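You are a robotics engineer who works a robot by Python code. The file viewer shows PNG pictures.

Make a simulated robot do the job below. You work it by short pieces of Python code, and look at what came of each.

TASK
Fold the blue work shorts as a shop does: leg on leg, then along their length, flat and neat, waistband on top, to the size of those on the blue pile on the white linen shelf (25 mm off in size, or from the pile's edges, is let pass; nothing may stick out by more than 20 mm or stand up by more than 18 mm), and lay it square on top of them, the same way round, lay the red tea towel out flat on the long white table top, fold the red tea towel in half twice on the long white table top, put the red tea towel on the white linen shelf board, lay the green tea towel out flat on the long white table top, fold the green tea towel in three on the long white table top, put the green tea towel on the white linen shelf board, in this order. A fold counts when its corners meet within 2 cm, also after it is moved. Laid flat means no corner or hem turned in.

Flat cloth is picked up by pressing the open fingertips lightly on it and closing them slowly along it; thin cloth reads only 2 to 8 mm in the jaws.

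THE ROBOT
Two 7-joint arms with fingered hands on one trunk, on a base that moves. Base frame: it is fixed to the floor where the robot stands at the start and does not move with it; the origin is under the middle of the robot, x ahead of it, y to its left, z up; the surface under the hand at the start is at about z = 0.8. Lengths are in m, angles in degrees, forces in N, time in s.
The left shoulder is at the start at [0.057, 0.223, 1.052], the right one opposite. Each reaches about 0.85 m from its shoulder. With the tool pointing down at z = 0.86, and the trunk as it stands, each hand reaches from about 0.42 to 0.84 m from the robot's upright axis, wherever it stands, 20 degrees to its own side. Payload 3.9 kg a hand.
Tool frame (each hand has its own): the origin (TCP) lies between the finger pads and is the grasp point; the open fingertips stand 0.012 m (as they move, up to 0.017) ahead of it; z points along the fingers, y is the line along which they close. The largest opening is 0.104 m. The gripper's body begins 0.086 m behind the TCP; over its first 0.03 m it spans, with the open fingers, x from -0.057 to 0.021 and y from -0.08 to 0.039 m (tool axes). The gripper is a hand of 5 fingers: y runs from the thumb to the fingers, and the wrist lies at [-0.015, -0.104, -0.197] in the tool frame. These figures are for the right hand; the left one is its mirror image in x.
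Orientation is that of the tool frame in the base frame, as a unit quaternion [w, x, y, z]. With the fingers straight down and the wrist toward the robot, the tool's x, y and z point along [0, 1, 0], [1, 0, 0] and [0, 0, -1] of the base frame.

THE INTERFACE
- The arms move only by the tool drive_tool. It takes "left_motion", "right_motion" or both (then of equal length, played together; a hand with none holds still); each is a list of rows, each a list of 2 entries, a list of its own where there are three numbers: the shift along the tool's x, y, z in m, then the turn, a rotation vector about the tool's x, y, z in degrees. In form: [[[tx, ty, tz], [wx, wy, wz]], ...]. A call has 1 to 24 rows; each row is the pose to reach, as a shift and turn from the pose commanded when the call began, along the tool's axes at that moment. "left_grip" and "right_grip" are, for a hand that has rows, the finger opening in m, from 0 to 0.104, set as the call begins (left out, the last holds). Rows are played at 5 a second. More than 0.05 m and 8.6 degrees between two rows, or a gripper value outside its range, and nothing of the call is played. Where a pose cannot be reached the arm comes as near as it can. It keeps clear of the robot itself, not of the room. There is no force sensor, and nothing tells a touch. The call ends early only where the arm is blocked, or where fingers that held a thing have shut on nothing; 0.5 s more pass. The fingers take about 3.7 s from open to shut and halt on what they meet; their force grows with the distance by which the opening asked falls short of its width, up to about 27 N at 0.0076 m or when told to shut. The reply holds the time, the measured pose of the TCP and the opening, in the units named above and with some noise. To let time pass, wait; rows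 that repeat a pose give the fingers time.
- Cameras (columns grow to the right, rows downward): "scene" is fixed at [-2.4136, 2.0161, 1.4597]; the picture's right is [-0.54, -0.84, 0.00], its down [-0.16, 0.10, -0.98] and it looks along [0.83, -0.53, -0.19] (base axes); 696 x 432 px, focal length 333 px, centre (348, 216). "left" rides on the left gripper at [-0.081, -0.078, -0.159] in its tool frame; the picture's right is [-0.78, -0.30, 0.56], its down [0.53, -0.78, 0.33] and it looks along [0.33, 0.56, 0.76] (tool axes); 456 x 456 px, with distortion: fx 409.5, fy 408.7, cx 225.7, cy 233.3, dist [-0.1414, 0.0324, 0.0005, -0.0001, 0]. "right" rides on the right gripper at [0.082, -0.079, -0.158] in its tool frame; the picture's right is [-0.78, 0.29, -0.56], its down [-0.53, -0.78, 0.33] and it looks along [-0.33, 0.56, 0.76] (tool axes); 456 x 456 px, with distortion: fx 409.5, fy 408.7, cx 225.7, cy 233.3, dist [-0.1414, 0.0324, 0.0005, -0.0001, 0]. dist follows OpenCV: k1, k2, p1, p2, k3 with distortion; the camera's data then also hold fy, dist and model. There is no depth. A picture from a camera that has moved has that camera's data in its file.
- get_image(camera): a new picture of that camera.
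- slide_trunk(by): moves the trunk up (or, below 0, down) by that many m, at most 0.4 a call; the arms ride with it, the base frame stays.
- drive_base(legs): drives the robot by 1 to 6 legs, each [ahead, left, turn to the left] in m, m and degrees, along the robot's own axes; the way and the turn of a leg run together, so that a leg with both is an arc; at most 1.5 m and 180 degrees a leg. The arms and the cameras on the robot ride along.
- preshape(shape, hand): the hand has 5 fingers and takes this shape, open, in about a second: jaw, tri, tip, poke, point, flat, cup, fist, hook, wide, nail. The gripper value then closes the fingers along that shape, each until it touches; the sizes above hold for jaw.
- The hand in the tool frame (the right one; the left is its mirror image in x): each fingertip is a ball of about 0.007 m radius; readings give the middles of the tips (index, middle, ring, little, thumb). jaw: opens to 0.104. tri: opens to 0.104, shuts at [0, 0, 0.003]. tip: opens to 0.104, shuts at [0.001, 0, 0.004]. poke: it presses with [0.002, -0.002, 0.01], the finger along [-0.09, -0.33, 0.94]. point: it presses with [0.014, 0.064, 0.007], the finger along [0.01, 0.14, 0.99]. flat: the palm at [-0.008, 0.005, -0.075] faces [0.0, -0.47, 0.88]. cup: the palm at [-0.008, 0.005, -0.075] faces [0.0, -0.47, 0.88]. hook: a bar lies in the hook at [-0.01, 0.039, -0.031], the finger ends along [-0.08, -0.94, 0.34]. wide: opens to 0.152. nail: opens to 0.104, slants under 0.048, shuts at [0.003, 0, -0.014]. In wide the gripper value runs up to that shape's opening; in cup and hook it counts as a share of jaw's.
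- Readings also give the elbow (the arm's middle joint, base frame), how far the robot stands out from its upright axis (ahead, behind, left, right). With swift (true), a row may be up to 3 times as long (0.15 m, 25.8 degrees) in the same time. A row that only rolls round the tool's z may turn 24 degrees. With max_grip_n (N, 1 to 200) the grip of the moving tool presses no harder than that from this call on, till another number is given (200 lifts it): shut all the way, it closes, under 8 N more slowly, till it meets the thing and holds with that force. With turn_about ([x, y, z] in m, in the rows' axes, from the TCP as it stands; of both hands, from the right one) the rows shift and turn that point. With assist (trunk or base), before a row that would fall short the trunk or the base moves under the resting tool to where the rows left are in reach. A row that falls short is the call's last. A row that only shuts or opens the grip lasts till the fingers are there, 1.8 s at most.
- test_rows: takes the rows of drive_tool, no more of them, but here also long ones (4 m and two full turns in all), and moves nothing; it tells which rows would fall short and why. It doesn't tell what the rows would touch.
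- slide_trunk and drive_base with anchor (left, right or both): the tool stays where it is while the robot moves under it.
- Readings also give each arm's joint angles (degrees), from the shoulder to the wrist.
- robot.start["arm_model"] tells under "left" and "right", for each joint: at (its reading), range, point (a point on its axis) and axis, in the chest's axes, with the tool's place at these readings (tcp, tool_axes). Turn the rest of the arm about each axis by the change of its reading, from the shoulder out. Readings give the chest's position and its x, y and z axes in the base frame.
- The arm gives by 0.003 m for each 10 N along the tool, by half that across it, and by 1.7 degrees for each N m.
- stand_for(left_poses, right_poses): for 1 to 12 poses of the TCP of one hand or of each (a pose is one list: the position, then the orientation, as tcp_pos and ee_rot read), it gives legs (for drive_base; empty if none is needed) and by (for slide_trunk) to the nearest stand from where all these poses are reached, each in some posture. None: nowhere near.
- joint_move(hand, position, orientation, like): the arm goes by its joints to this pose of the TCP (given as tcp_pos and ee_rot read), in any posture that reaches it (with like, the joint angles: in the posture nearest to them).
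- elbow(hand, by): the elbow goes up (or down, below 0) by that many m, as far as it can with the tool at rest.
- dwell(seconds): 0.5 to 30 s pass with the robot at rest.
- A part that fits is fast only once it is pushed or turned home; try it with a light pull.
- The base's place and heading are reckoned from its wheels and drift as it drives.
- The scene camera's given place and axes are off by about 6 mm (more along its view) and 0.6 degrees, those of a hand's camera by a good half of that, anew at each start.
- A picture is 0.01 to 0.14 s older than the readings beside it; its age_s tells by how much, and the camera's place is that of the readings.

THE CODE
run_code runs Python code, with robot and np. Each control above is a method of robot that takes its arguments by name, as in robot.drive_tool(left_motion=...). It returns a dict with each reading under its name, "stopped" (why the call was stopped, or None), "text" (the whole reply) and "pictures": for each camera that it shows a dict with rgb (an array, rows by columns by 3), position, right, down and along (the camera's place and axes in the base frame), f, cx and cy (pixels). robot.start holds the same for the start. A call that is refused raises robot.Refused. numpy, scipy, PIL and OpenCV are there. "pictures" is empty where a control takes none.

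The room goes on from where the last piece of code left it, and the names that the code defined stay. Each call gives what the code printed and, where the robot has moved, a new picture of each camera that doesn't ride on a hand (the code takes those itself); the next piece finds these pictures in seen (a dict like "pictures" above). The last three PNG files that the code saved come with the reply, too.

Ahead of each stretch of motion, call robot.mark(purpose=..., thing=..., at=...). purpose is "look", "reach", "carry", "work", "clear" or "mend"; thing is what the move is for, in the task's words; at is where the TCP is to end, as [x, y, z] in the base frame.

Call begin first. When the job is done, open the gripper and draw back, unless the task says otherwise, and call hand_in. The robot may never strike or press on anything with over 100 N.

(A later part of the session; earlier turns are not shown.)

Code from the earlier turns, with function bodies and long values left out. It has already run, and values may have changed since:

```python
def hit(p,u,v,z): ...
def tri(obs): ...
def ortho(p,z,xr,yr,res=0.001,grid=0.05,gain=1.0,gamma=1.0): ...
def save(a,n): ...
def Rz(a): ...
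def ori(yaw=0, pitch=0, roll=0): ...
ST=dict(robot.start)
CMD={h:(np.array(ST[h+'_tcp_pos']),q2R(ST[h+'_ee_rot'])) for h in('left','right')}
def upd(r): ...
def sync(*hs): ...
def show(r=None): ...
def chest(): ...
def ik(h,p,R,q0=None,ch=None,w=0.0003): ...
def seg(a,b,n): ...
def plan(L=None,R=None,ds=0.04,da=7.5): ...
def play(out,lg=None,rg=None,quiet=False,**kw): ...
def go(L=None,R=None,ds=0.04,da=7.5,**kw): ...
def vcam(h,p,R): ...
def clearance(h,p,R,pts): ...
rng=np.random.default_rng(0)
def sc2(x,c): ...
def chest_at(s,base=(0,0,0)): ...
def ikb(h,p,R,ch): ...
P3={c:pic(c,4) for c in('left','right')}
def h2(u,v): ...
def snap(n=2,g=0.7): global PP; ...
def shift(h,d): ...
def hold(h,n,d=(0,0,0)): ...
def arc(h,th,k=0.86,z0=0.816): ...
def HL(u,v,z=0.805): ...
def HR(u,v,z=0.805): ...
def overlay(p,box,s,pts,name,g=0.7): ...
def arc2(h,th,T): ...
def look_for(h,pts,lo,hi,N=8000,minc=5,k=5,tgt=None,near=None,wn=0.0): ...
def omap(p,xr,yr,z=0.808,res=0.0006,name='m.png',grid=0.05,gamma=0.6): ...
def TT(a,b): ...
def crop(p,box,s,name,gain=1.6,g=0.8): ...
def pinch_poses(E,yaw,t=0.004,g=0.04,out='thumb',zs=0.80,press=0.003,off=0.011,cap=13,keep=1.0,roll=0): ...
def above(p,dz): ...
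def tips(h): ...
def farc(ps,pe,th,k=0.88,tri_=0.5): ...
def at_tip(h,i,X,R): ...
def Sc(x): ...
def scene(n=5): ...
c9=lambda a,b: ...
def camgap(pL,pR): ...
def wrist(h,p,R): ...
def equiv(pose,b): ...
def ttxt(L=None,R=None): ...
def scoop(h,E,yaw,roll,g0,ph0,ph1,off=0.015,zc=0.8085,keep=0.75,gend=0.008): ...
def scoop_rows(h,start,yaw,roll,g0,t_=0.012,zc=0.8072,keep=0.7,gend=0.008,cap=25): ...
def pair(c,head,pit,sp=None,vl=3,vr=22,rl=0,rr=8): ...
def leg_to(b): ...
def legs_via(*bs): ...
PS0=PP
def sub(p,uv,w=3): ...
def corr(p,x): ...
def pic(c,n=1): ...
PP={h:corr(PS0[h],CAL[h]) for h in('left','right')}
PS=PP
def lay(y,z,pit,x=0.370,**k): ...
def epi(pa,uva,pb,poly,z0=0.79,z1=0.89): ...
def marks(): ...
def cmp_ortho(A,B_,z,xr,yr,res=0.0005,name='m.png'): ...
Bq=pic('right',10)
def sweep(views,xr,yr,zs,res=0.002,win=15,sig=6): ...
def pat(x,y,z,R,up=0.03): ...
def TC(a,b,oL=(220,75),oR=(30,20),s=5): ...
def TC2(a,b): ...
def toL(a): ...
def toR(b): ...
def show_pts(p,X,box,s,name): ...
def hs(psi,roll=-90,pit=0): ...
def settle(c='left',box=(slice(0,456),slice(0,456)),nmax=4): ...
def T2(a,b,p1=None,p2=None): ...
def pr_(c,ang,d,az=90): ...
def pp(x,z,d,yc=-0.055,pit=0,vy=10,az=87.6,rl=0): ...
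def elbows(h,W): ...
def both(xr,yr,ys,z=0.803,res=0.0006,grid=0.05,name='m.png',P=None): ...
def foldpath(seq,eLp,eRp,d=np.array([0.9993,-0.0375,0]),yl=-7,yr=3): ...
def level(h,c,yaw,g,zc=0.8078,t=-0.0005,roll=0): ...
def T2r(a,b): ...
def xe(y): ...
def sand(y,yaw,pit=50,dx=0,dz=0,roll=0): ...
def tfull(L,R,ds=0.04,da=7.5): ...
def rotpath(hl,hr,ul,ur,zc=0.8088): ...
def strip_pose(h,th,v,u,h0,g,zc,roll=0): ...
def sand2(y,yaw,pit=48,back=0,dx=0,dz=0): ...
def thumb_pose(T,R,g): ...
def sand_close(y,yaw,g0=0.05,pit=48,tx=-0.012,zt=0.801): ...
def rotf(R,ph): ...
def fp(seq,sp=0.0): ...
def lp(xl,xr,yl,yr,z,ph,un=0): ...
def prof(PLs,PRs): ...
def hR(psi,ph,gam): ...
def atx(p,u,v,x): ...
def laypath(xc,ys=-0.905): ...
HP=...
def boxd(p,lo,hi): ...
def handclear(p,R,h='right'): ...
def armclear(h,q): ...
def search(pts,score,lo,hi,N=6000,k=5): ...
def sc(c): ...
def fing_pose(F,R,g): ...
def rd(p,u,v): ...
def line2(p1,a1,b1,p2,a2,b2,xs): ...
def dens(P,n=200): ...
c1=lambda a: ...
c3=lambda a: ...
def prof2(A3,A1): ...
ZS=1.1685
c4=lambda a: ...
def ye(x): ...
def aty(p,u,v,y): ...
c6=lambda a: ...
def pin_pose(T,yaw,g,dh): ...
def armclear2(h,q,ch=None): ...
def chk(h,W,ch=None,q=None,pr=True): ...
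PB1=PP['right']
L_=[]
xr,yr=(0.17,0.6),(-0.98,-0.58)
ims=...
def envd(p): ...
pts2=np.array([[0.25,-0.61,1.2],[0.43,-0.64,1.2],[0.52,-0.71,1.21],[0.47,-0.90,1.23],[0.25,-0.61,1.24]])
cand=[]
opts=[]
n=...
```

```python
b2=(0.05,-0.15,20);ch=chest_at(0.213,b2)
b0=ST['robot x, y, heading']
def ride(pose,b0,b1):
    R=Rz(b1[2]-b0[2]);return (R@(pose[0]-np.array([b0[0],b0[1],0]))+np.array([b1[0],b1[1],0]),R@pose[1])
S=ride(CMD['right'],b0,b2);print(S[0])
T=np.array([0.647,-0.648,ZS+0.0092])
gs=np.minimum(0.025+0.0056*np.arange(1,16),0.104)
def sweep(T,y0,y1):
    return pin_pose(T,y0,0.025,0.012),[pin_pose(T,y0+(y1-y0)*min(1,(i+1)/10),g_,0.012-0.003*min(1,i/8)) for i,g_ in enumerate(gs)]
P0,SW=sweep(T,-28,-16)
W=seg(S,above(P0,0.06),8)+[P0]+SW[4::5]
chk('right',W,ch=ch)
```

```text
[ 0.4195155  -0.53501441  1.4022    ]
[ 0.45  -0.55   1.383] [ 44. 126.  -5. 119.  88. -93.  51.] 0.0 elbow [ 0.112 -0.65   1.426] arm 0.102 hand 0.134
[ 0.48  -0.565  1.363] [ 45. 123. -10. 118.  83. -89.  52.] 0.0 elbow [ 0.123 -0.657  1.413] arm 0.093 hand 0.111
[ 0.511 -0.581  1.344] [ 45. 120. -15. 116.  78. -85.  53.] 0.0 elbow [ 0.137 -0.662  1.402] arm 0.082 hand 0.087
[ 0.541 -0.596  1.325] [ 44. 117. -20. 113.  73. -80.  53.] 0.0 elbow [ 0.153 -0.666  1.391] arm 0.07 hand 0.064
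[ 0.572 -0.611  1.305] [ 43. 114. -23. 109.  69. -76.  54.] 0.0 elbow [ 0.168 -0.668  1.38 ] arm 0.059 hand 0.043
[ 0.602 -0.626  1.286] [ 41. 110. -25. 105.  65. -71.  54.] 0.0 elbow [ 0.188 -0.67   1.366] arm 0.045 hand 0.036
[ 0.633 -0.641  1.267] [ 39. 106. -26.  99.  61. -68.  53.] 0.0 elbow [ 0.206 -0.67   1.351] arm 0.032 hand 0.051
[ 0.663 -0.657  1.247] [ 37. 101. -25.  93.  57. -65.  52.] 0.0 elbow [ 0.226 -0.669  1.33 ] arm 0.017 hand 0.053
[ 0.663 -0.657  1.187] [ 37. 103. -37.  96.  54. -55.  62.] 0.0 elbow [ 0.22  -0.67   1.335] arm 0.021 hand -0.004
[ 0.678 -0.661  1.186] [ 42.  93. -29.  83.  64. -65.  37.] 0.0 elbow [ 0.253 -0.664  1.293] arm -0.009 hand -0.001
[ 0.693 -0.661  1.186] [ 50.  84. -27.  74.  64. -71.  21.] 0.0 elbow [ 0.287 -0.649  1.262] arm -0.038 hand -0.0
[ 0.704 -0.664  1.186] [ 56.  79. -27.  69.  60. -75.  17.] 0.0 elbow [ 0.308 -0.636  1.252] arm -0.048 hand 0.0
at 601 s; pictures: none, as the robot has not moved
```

```python
pts2=np.array([[0.25,-0.61,1.2],[0.43,-0.64,1.2],[0.52,-0.71,1.21],[0.47,-0.90,1.23]])
for b2 in [(0.05,-0.19,-95),(0.05,-0.19,-110)]:
    ch=chest_at(0.213,b2);print(b2)
    T=np.array([0.645,-0.672,ZS+0.0092]);P0,SW=sweep(T,-12,-9)
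    S=(np.array([0.50,-0.55,1.36]),ori(-100,25,0))
    q0=ik('left',*equiv(S,b2))[0]
    W=[S]+seg(S,above(P0,0.06),6)+[P0]+SW[4::5]+[thumb_pose([0.70,-0.80,1.178],ori(-60,15,0),0.03),thumb_pose([0.82,-0.76,1.178],ori(-50,25,0),0.03)]
    chk('left',W,ch=ch,q=q0)
print(clearance('left',*S,pts2),vcam('left',*S)['position'])
```

```text
(0.05, -0.19, -95)
[ 0.5  -0.55  1.36] [ 75. 113. -37. 112. 110. -62.   3.] 0.0 elbow [ 0.585 -0.134  1.321] arm 0.277 hand 0.115
[ 0.527 -0.571  1.341] [ 70. 114. -37. 115.  94. -59.  21.] 0.0 elbow [ 0.583 -0.133  1.332] arm 0.255 hand 0.09
[ 0.554 -0.592  1.322] [ 64. 110. -35. 116.  77. -65.  40.] 0.0 elbow [ 0.588 -0.159  1.335] arm 0.222 hand 0.063
[ 0.582 -0.613  1.304] [ 59. 102. -31. 114.  61. -77.  54.] 0.0 elbow [ 0.595 -0.203  1.321] arm 0.189 hand 0.043
[ 0.609 -0.634  1.285] [ 60.  90. -31. 109.  45. -93.  59.] 0.0 elbow [ 0.595 -0.262  1.286] arm 0.151 hand 0.041
[ 0.636 -0.655  1.266] [  65.   78.  -35.   99.   31. -104.   62.] 0.0 elbow [ 0.58  -0.323  1.258] arm 0.105 hand 0.048
[ 0.663 -0.676  1.247] [  74.   70.  -46.   85.   21. -109.   67.] 0.0 elbow [ 0.561 -0.367  1.256] arm 0.068 hand 0.046
[ 0.663 -0.676  1.187] [  65.   73.  -47.   89.   24. -104.   77.] 0.0 elbow [ 0.569 -0.348  1.243] arm 0.027 hand -0.004
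[ 0.678 -0.678  1.186] [  69.   71.  -45.   79.   29. -104.   71.] 0.0 elbow [ 0.564 -0.36   1.248] arm 0.04 hand -0.001
[ 0.692 -0.679  1.186] [  71.   70.  -44.   72.   30. -103.   68.] 0.0 elbow [ 0.561 -0.365  1.25 ] arm 0.047 hand -0.0
[ 0.704 -0.681  1.186] [  72.   69.  -44.   68.   30. -101.   65.] 0.0 elbow [ 0.559 -0.371  1.251] arm 0.048 hand 0.0
[ 0.711 -0.819  1.187] [ 78.  59. -40.  42.  47. -59.   9.] 0.0 elbow [ 0.528 -0.419  1.256] arm 0.029 hand -0.003
[ 0.833 -0.775  1.19 ] [ 78.  63. -37.  29.  44. -43.   5.] 0.0 elbow [ 0.542 -0.4    1.26 ] arm 0.072 hand -0.003
(0.05, -0.19, -110)
[ 0.5  -0.55  1.36] [ 90. 133. -44. 114. 113. -70.  -1.] 0.0 elbow [ 0.563 -0.157  1.289] arm 0.278 hand 0.115
[ 0.527 -0.571  1.341] [ 86. 135. -47. 118.  99. -64.  15.] 0.0 elbow [ 0.558 -0.148  1.303] arm 0.254 hand 0.09
[ 0.554 -0.592  1.322] [ 81. 134. -49. 120.  83. -64.  34.] 0.0 elbow [ 0.56  -0.157  1.321] arm 0.225 hand 0.063
[ 0.582 -0.613  1.304] [ 75. 130. -50. 119.  69. -70.  52.] 0.0 elbow [ 0.566 -0.184  1.339] arm 0.191 hand 0.043
[ 0.609 -0.634  1.285] [ 68. 123. -49. 116.  58. -79.  67.] 0.0 elbow [ 0.573 -0.229  1.349] arm 0.153 hand 0.041
[ 0.636 -0.655  1.266] [ 60. 115. -46. 108.  51. -90.  77.] 0.0 elbow [ 0.575 -0.28   1.35 ] arm 0.122 hand 0.048
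[ 0.663 -0.676  1.247] [  55.  104.  -41.   96.   42. -102.   81.] 0.0 elbow [ 0.573 -0.339  1.326] arm 0.092 hand 0.046
[ 0.663 -0.676  1.187] [ 53. 106. -52.  99.  44. -94.  92.] 0.0 elbow [ 0.574 -0.332  1.331] arm 0.04 hand -0.004
[ 0.678 -0.678  1.186] [ 55. 104. -49.  90.  51. -94.  84.] 0.0 elbow [ 0.574 -0.339  1.324] arm 0.06 hand -0.001
[ 0.692 -0.679  1.186] [ 55. 102. -48.  83.  53. -94.  80.] 0.0 elbow [ 0.572 -0.349  1.318] arm 0.059 hand -0.0
[ 0.704 -0.681  1.186] [ 55. 102. -47.  80.  53. -93.  77.] 0.0 elbow [ 0.572 -0.349  1.318] arm 0.067 hand 0.0
[ 0.711 -0.819  1.187] [ 58.  91. -44.  58.  66. -53.  20.] 0.0 elbow [ 0.559 -0.398  1.284] arm 0.051 hand -0.003
[ 0.833 -0.775  1.19 ] [ 57.  96. -53.  46.  72. -35.  20.] 0.0 elbow [ 0.567 -0.376  1.296] arm 0.095 hand -0.003
-146.1249185231277 [ 0.44393366 -0.39862823  1.47010496]
at 601 s; pictures: none, as the robot has not moved
```

```python
b2=(0.048,-0.185,-108);ch=chest_at(0.213,b2);print(ST['stands out'])
cand=[]
for i in range(5000):
    x=rng.uniform([0.40,-0.58,1.32,-150,10,-20],[0.62,-0.42,1.42,-95,45,20]);R=ori(*x[3:])
    c=clearance('left',x[:3],R,np.r_[pts2,[[0.25,-0.61,1.24]]])
    if c>6: cand.append((-np.linalg.norm(vcam('left',x[:3],R)['position']-[0.55,-0.45,1.45]),x))
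cand.sort(key=lambda t:-t[0]);opts=[]
for s_,x in cand[:60]:
    x=np.r_[x[:3].round(3),x[3:].round(0)];pose=(x[:3],ori(*x[3:]))
    q,e,ea=ik('left',*pose,ch=ch)
    if e<0.001 and ea<0.4 and abs(q[5])<108 and q[1]<140:
        print(round(s_,3),x.tolist(),q,round(armclear2('left',q,ch),3),vcam('left',*pose)['position'].round(2));opts.append(pose)
    if len(opts)>4:break
for o in opts[:3]:
    E1=equiv(o,b2);print(E1[0].round(3),tfull([E1],None))
```

```text
[0.5, 0.3, 0.61, 0.56]
-0.077 [0.537, -0.55, 1.389, -140.0, 19.0, 13.0] [ 85. 113. -34.  84. 125. -96. -43.] 0.267 [ 0.55 -0.38  1.49]
-0.092 [0.514, -0.536, 1.372, -142.0, 18.0, 19.0] [ 91. 119. -41.  96. 126. -89. -44.] 0.276 [ 0.52 -0.36  1.46]
-0.098 [0.496, -0.553, 1.327, -138.0, 21.0, 19.0] [ 96. 126. -54. 107. 126. -75. -43.] 0.243 [ 0.5  -0.38  1.41]
-0.098 [0.562, -0.533, 1.381, -144.0, 22.0, 17.0] [ 92. 115. -40.  82. 128. -97. -51.] 0.26 [ 0.59 -0.36  1.47]
-0.099 [0.558, -0.542, 1.409, -145.0, 20.0, 18.0] [  83.  111.  -27.   78.  124. -101.  -49.] 0.267 [ 0.58 -0.37  1.5 ]
[0.235 0.468 1.389] every row is in reach
[0.229 0.442 1.372] every row is in reach
[0.251 0.43  1.327] every row is in reach
at 601 s; pictures: scene
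```

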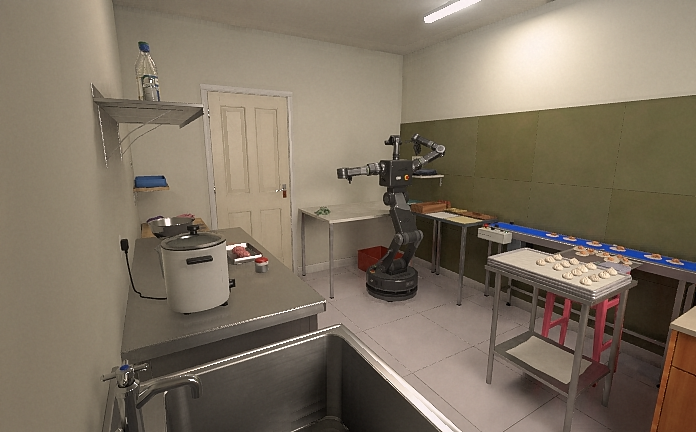

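```python
robot.mark(purpose='mend',thing='red tea towel',at=[0.66,-0.675,1.19])
E1=equiv(opts[0],b2)
go([E1],None,ds=0.04,lg=0.025);print(ST['left_elbow'])
r=robot.drive_base(legs=[leg_to(b2)]);upd(r);sync('left','right');show();print(ST['left_elbow'],ST['right_elbow'])
_=snap(4);PB2=PP['left']
crop(PB2,(190,90,456,400),5,'c.png',gain=1.9,g=0.8)
```

```text
t 604.4 stop None base [0.0402, -0.1098, 0.1] chest [0.0071, -0.1073, 1.2793] trunk [-0.394, -0.003]
  left [0.2344 0.4703 1.3901] err [-0.0008  0.0019  0.0011] 0.1 gap 0.0235 q [73.7, 121.5, -35.0, 85.0, 136.6, -86.9, -49.6]
  right [ 0.2563 -0.5965  1.4026] err [-0.0003  0.0011  0.0004] 0.2 gap 0.0257 q [45.2, 129.2, -0.4, 120.0, 93.7, -96.7, 50.1]
[-0.101, 0.4, 1.341]
t 609.6 stop None base [0.0442, -0.1859, -107.2] chest [0.0587, -0.1518, 1.2793] trunk [-0.394, -0.002]
  left [ 0.5411 -0.5417  1.3905] err [0. 0. 0.] 0.0 gap 0.0235 q [73.7, 121.4, -35.0, 85.1, 136.7, -86.8, -49.5]
  right [-0.4826 -0.2427  1.4026] err [0. 0. 0.] 0.0 gap 0.0257 q [45.3, 129.2, -0.4, 120.0, 93.7, -96.7, 50.1]
[0.575, -0.2, 1.341] [-0.371, 0.076, 1.44]
at 610 s; pictures: scene, h.png, c.png
```

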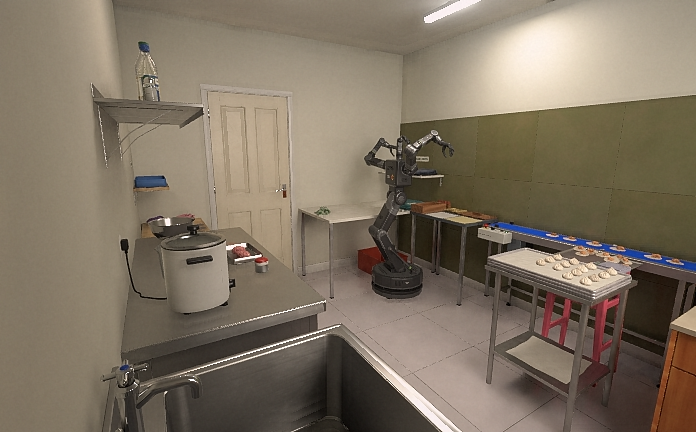

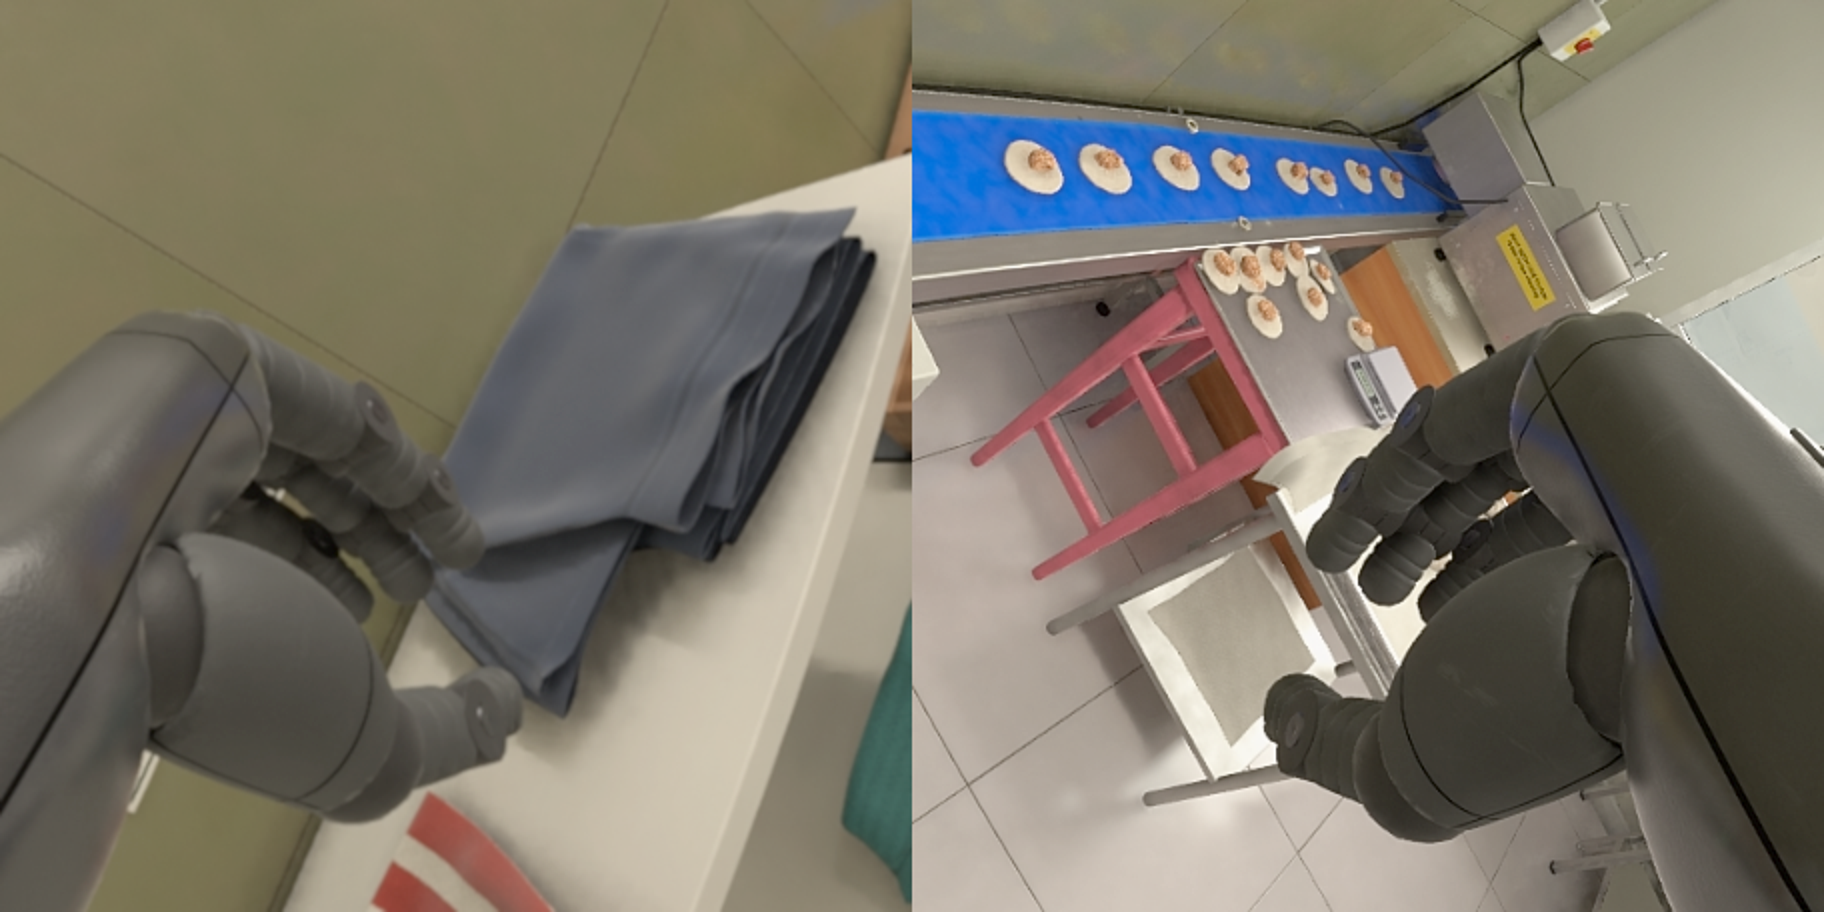

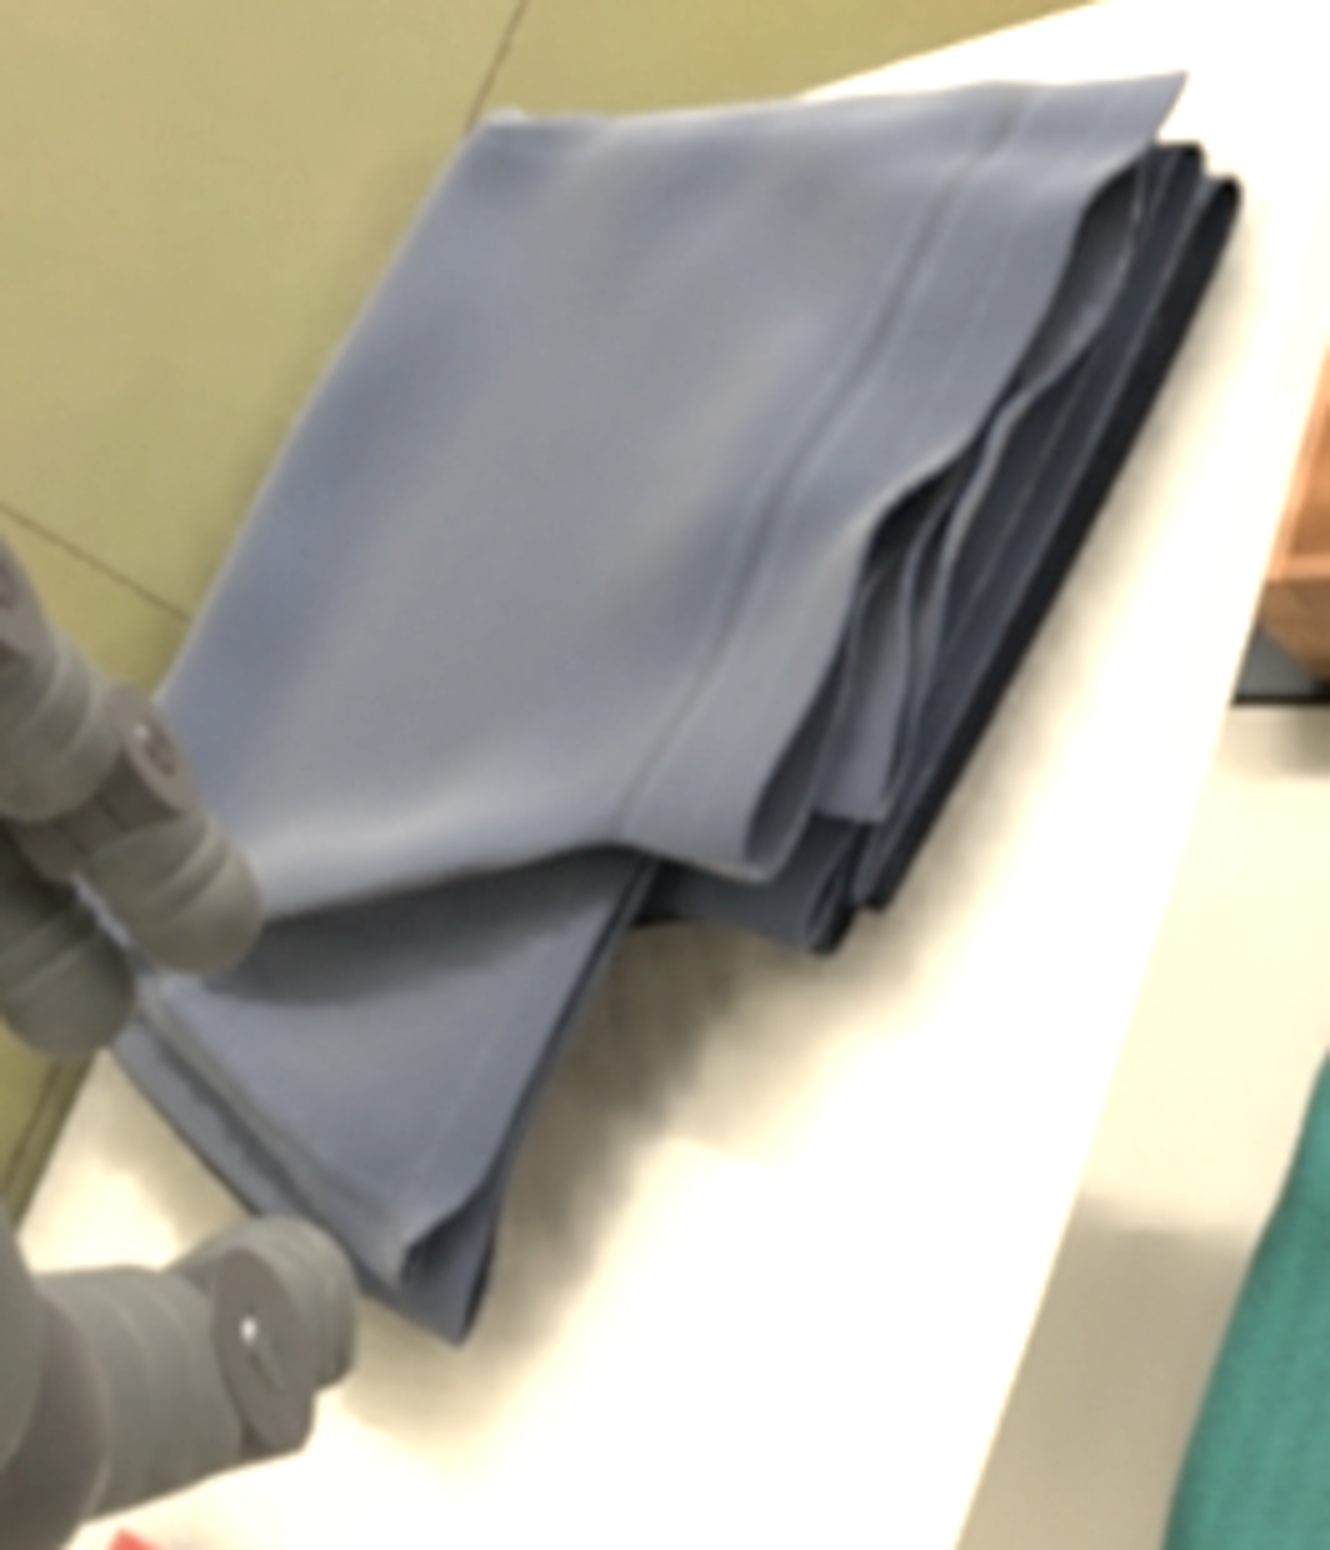

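```python
f1=lambda a:(a[0]/5-0.4,80+a[1]/5-0.4);f2=lambda a:(190+a[0]/5-0.4,90+a[1]/5-0.4)
FE={}
for nm,a,b in [('mine waist L',(255,1480),(1187,73)),('mine waist R',(238,372),(760,880)),('mine hem R',(152,497),(885,820)),('pile waist R',(200,433),(820,950)),('pile bottom L',(180,1455),(1235,180)),('pile top L',(215,1425),(1197,147)),('mine flap',(403,77),(405,1245)),('pile flap',(343,97),(460,1343)),('mine notch',(400,412),(620,842))]:
    X,e=tri([(PB1,*f1(a)),(PB2,*f2(b))]);FE[nm]=X;print(nm,X.round(4),e)
print('mine rear L',hit(PB2,*f2((485,122)),1.243).round(3),'mine rear R',hit(PB1,*f1((1040,365)),1.243).round(3))
print('board edge now',hit(PB2,*h2(693,905),ZS).round(3),hit(PB2,*h2(905,240),ZS).round(3),'left end',hit(PB2,*h2(905,157),ZS).round(3),hit(PB2,*h2(705,217),ZS).round(3))
print('PB1 edge',hit(PB1,*h2(2,580),ZS).round(3),hit(PB1,*h2(68,905),ZS).round(3),'left end',hit(PB1,*h2(125,908),ZS).round(3),hit(PB1,*h2(400,786),ZS).round(3))
a=ortho(P3['right'],1.20,(0.15,0.58),(-0.98,-0.58),0.0005,0.05,gamma=0.45);b=ortho(P3['right'],1.161,(0.15,0.58),(-0.98,-0.58),0.0005,0.05,gamma=0.45)
save(np.concatenate([a,b],1),'m.png')
```

```text
mine waist L [ 0.2472 -0.6242  1.197 ] [0.0002, 0.0002]
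mine waist R [ 0.4452 -0.663   1.2129] [0.0031, 0.0031]
mine hem R [ 0.4253 -0.6489  1.1983] [0.0022, 0.0022]
pile waist R [ 0.4482 -0.6709  1.1833] [0.0036, 0.0036]
pile bottom L [ 0.2551 -0.6271  1.169 ] [0.0002, 0.0002]
pile top L [ 0.2579 -0.6264  1.1851] [0.0001, 0.0001]
mine flap [ 0.5327 -0.729   1.2096] [0.0014, 0.0014]
pile flap [ 0.5474 -0.7342  1.1814] [0.0016, 0.0016]
mine notch [ 0.4396 -0.6993  1.2159] [0.0008, 0.0008]
mine rear L [ 0.231 -0.821  1.243] mine rear R [ 0.461 -0.894  1.243]
board edge now [ 0.605 -0.622  1.168] [ 0.252 -0.609  1.168] left end [ 0.187 -0.621  1.168] [ 0.18  -0.779  1.168]
PB1 edge [ 0.331 -0.615  1.168] [ 0.192 -0.606  1.168] left end [ 0.181 -0.63   1.168] [ 0.17  -0.815  1.168]
at 610 s; pictures: m.png
```

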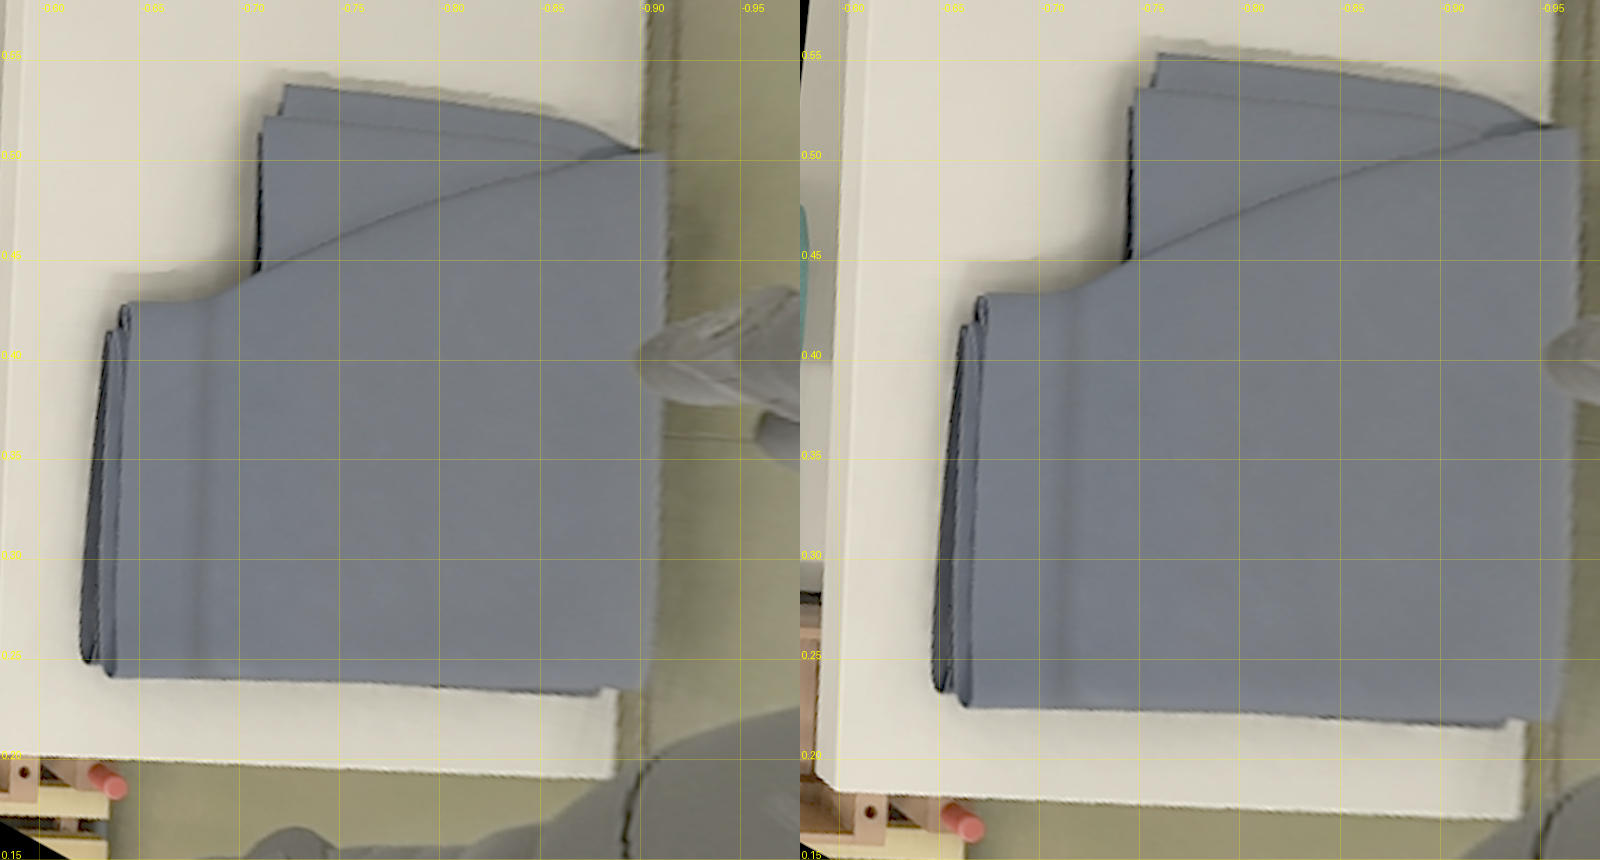

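```python
def envd(p):
    return min(boxd(p,(0.17,-1.1,1.14),(1.0,ye(p[0]),ZS)),boxd(p,(0.19,-1.0,1.16),(0.46,-0.615,1.225)),boxd(p,(0.19,-1.0,1.16),(0.555,-0.70,1.225)),0.975+0.04*(p[1]+0.8)-p[0],p[1]+0.965+0.04*(p[0]-0.6))
def safe_go(h,W,ds=0.035,da=6.5,need=0.015,hand_need=None,**kw):
    out=plan(W if h=='left' else None,W if h=='right' else None,ds,da);path=out[h]
    w_,q=chk(h,path[::2]+[path[-1]],pr=False)
    m=np.array([1 if h=='right' else -1,1,1])
    hb=min(min(envd(w[0]+w[1]@(np.array(c)*m))-r_ for c,r_ in HP[5:]) for w in path)
    t=tfull(W if h=='left' else None,W if h=='right' else None)
    print('arm',round(w_,3),'hand body',round(hb,3),t[:150])
    if w_<need or hb<(0.0 if hand_need is None else hand_need) or not t.startswith('every'):
        print('NOT MOVED');return False
    r=play(out,**kw);print('elbow',ST[h+'_elbow']);return r['stopped'] is None
T=np.array([0.648,-0.668,ZS+0.0092]);P0,SW=sweep(T,-12,-9)
mid=(np.array([0.61,-0.60,1.33]),ori(-75,20,5))
ok=safe_go('left',[mid,above(P0,0.075)])
_=snap(4);PV7=PP['left']
omap(PV7,(0.56,0.88),(-0.9,-0.56),z=1.175,res=0.0004,grid=0.02)
```

```text
arm 0.14 hand body 0.075 every row is in reach
t 614.0 stop None base [0.0441, -0.1859, -107.2] chest [0.0584, -0.1538, 1.2793] trunk [-0.394, -0.002]
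  left [ 0.6658 -0.6721  1.2646] err [-0.0002 -0.0003  0.0024] 0.3 gap 0.0235 q [16.9, 116.8, -19.9, 92.6, 59.7, -87.9, 91.2]
  right [-0.4824 -0.2435  1.4027] err [ 0.0002 -0.0008  0.0001] 0.0 gap 0.0257 q [45.7, 129.2, -0.5, 120.1, 93.8, -96.9, 50.0]
elbow [0.547, -0.324, 1.421]
at 614 s; pictures: scene, h.png, m.png
```

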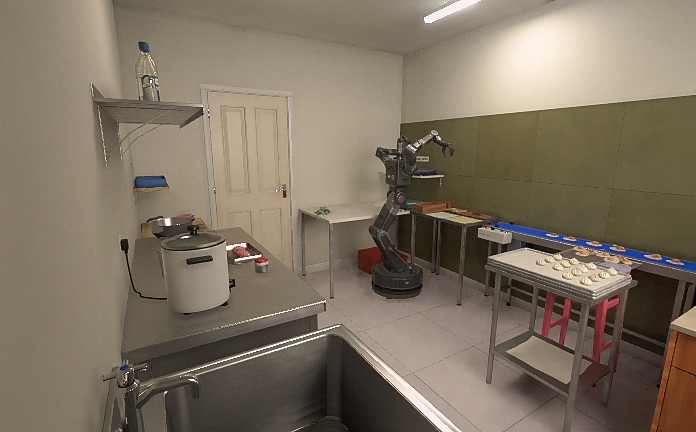

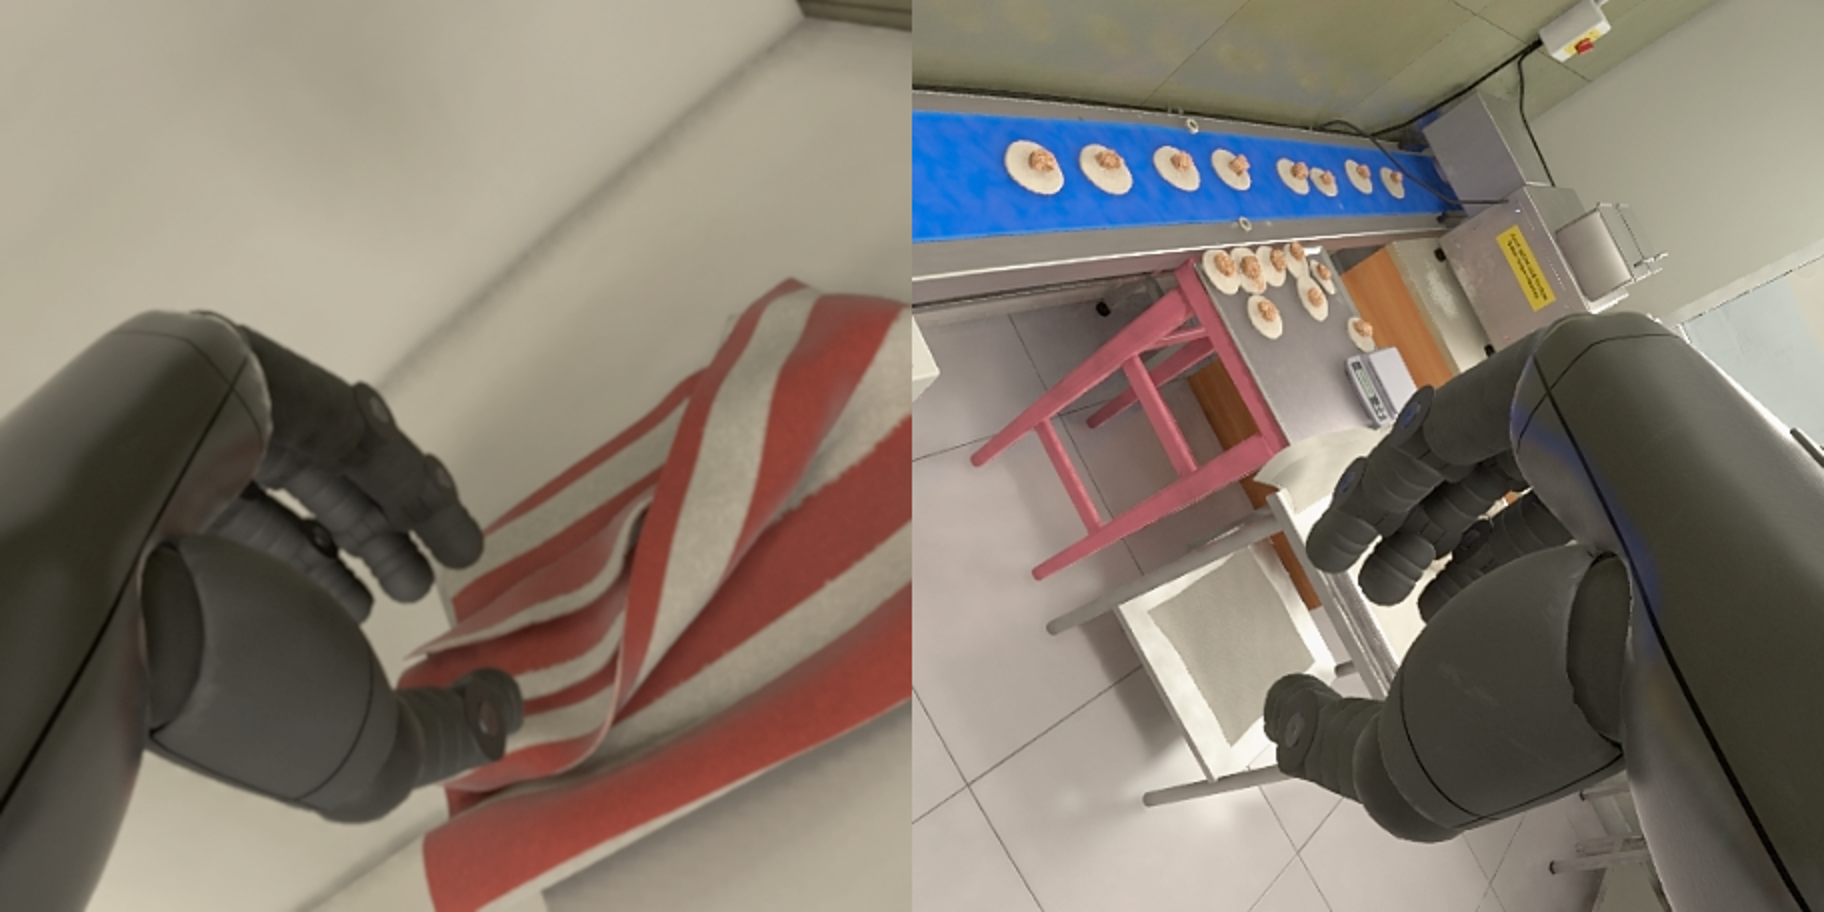

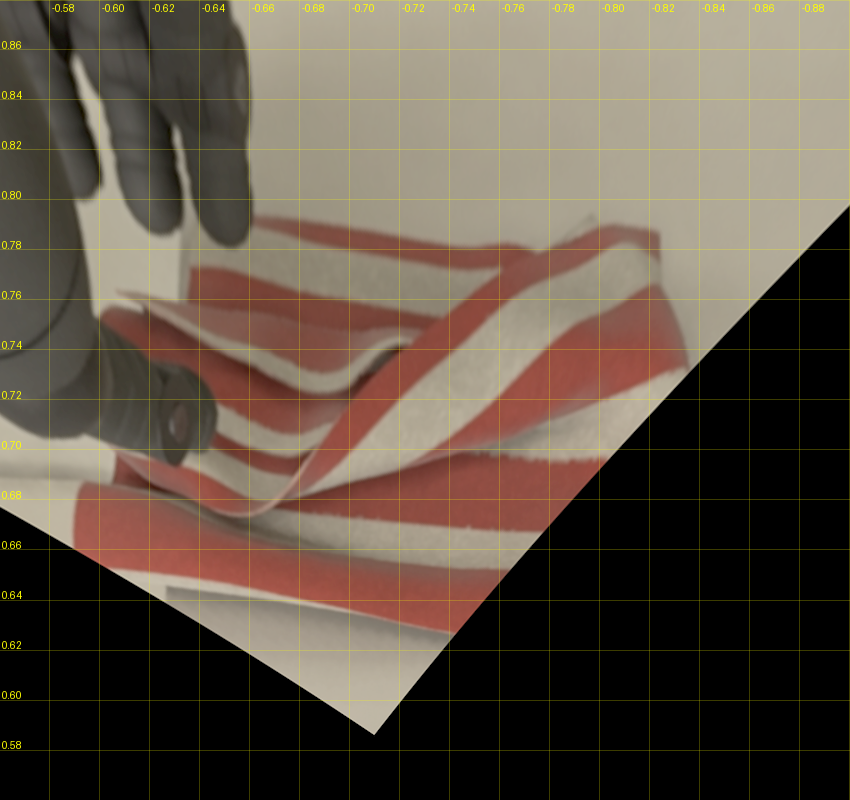

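```python
T=np.array([0.6545,-0.659,ZS+0.0092]);P0=pin_pose(T,-11,0.024,0.012)
safe_go('left',[above(P0,0.03),P0],ds=[0.02,0.008],need=0.01,max_grip_n=27)
print(tips('left'))
_=snap(2)
```

```text
arm 0.064 hand body 0.035 every row is in reach
t 616.0 stop None base [0.0441, -0.1859, -107.2] chest [0.0579, -0.1527, 1.2793] trunk [-0.394, -0.002]
  left [ 0.6715 -0.6625  1.1909] err [-0.0005 -0.0001  0.0037] 0.2 gap 0.0238 q [20.9, 113.3, -32.3, 98.0, 53.6, -84.5, 100.6]
  right [-0.4833 -0.2429  1.4024] err [-0.0007 -0.0002 -0.0002] 0.0 gap 0.0257 q [45.6, 129.2, -0.5, 120.0, 93.8, -96.8, 50.0]
elbow [0.558, -0.324, 1.398]
[[ 0.6892 -0.6719  1.1933]
 [ 0.6923 -0.6551  1.1933]
 [ 0.6954 -0.6389  1.1982]
 [ 0.6963 -0.6236  1.2097]
 [ 0.6545 -0.6598  1.1819]]
at 616 s; pictures: scene, h.png
```

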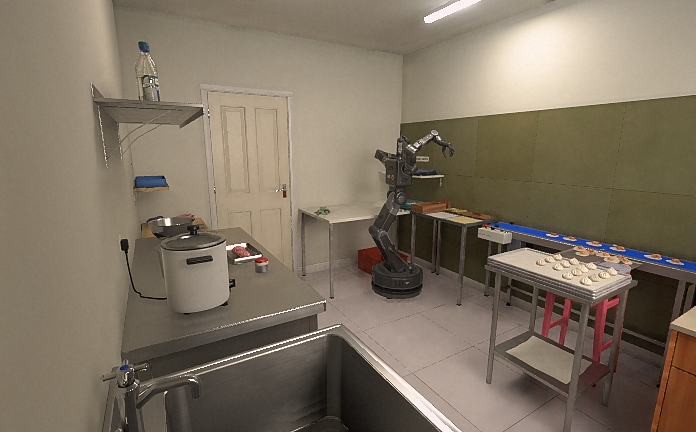

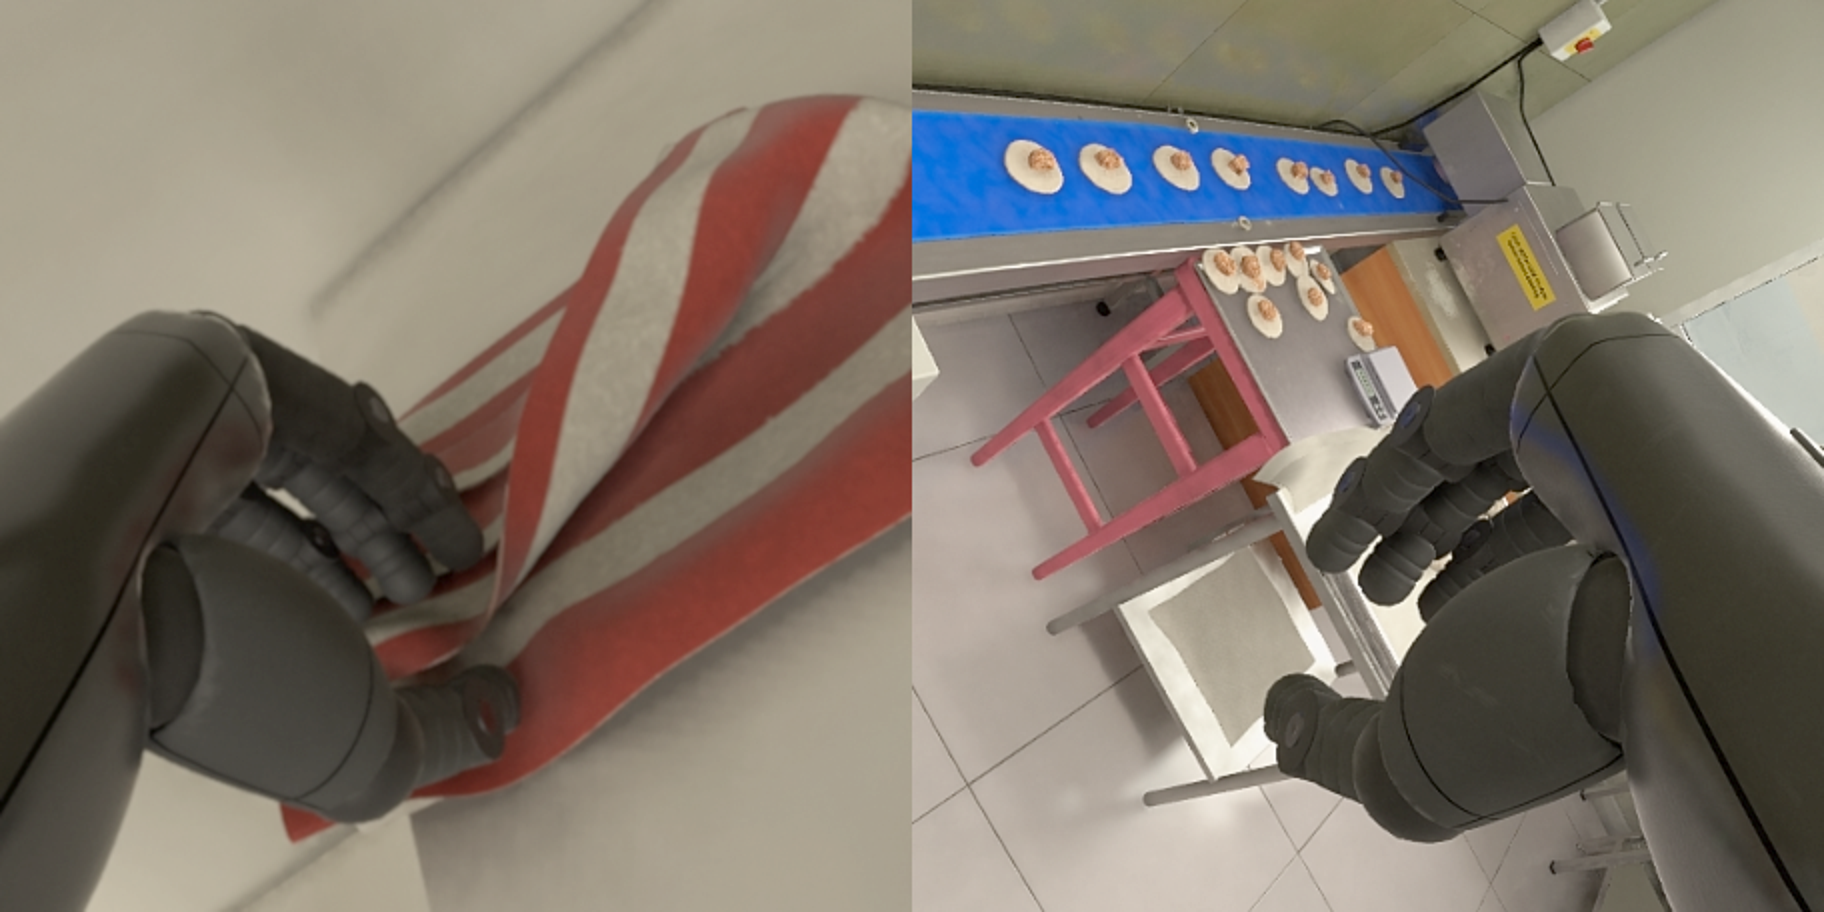

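```python
go([above(P0,-0.0035)],None,ds=0.004);print(tips('left'))
_=snap(2)
```

```text
t 616.7 stop None base [0.0441, -0.1859, -107.2] chest [0.0575, -0.1522, 1.2793] trunk [-0.394, -0.002]
  left [ 0.6707 -0.6624  1.1893] err [-0.0013  0.      0.0056] 0.3 gap 0.0262 q [20.9, 113.1, -32.4, 98.0, 53.4, -84.5, 100.8]
  right [-0.4837 -0.2426  1.4022] err [-0.0011  0.0001 -0.0004] 0.2 gap 0.0257 q [45.5, 129.2, -0.5, 120.0, 93.8, -96.8, 50.1]
[[ 0.6884 -0.6718  1.1917]
 [ 0.6915 -0.655   1.1917]
 [ 0.6947 -0.6388  1.1966]
 [ 0.6956 -0.6235  1.208 ]
 [ 0.6528 -0.6596  1.1808]]
at 617 s; pictures: scene, h.png
```

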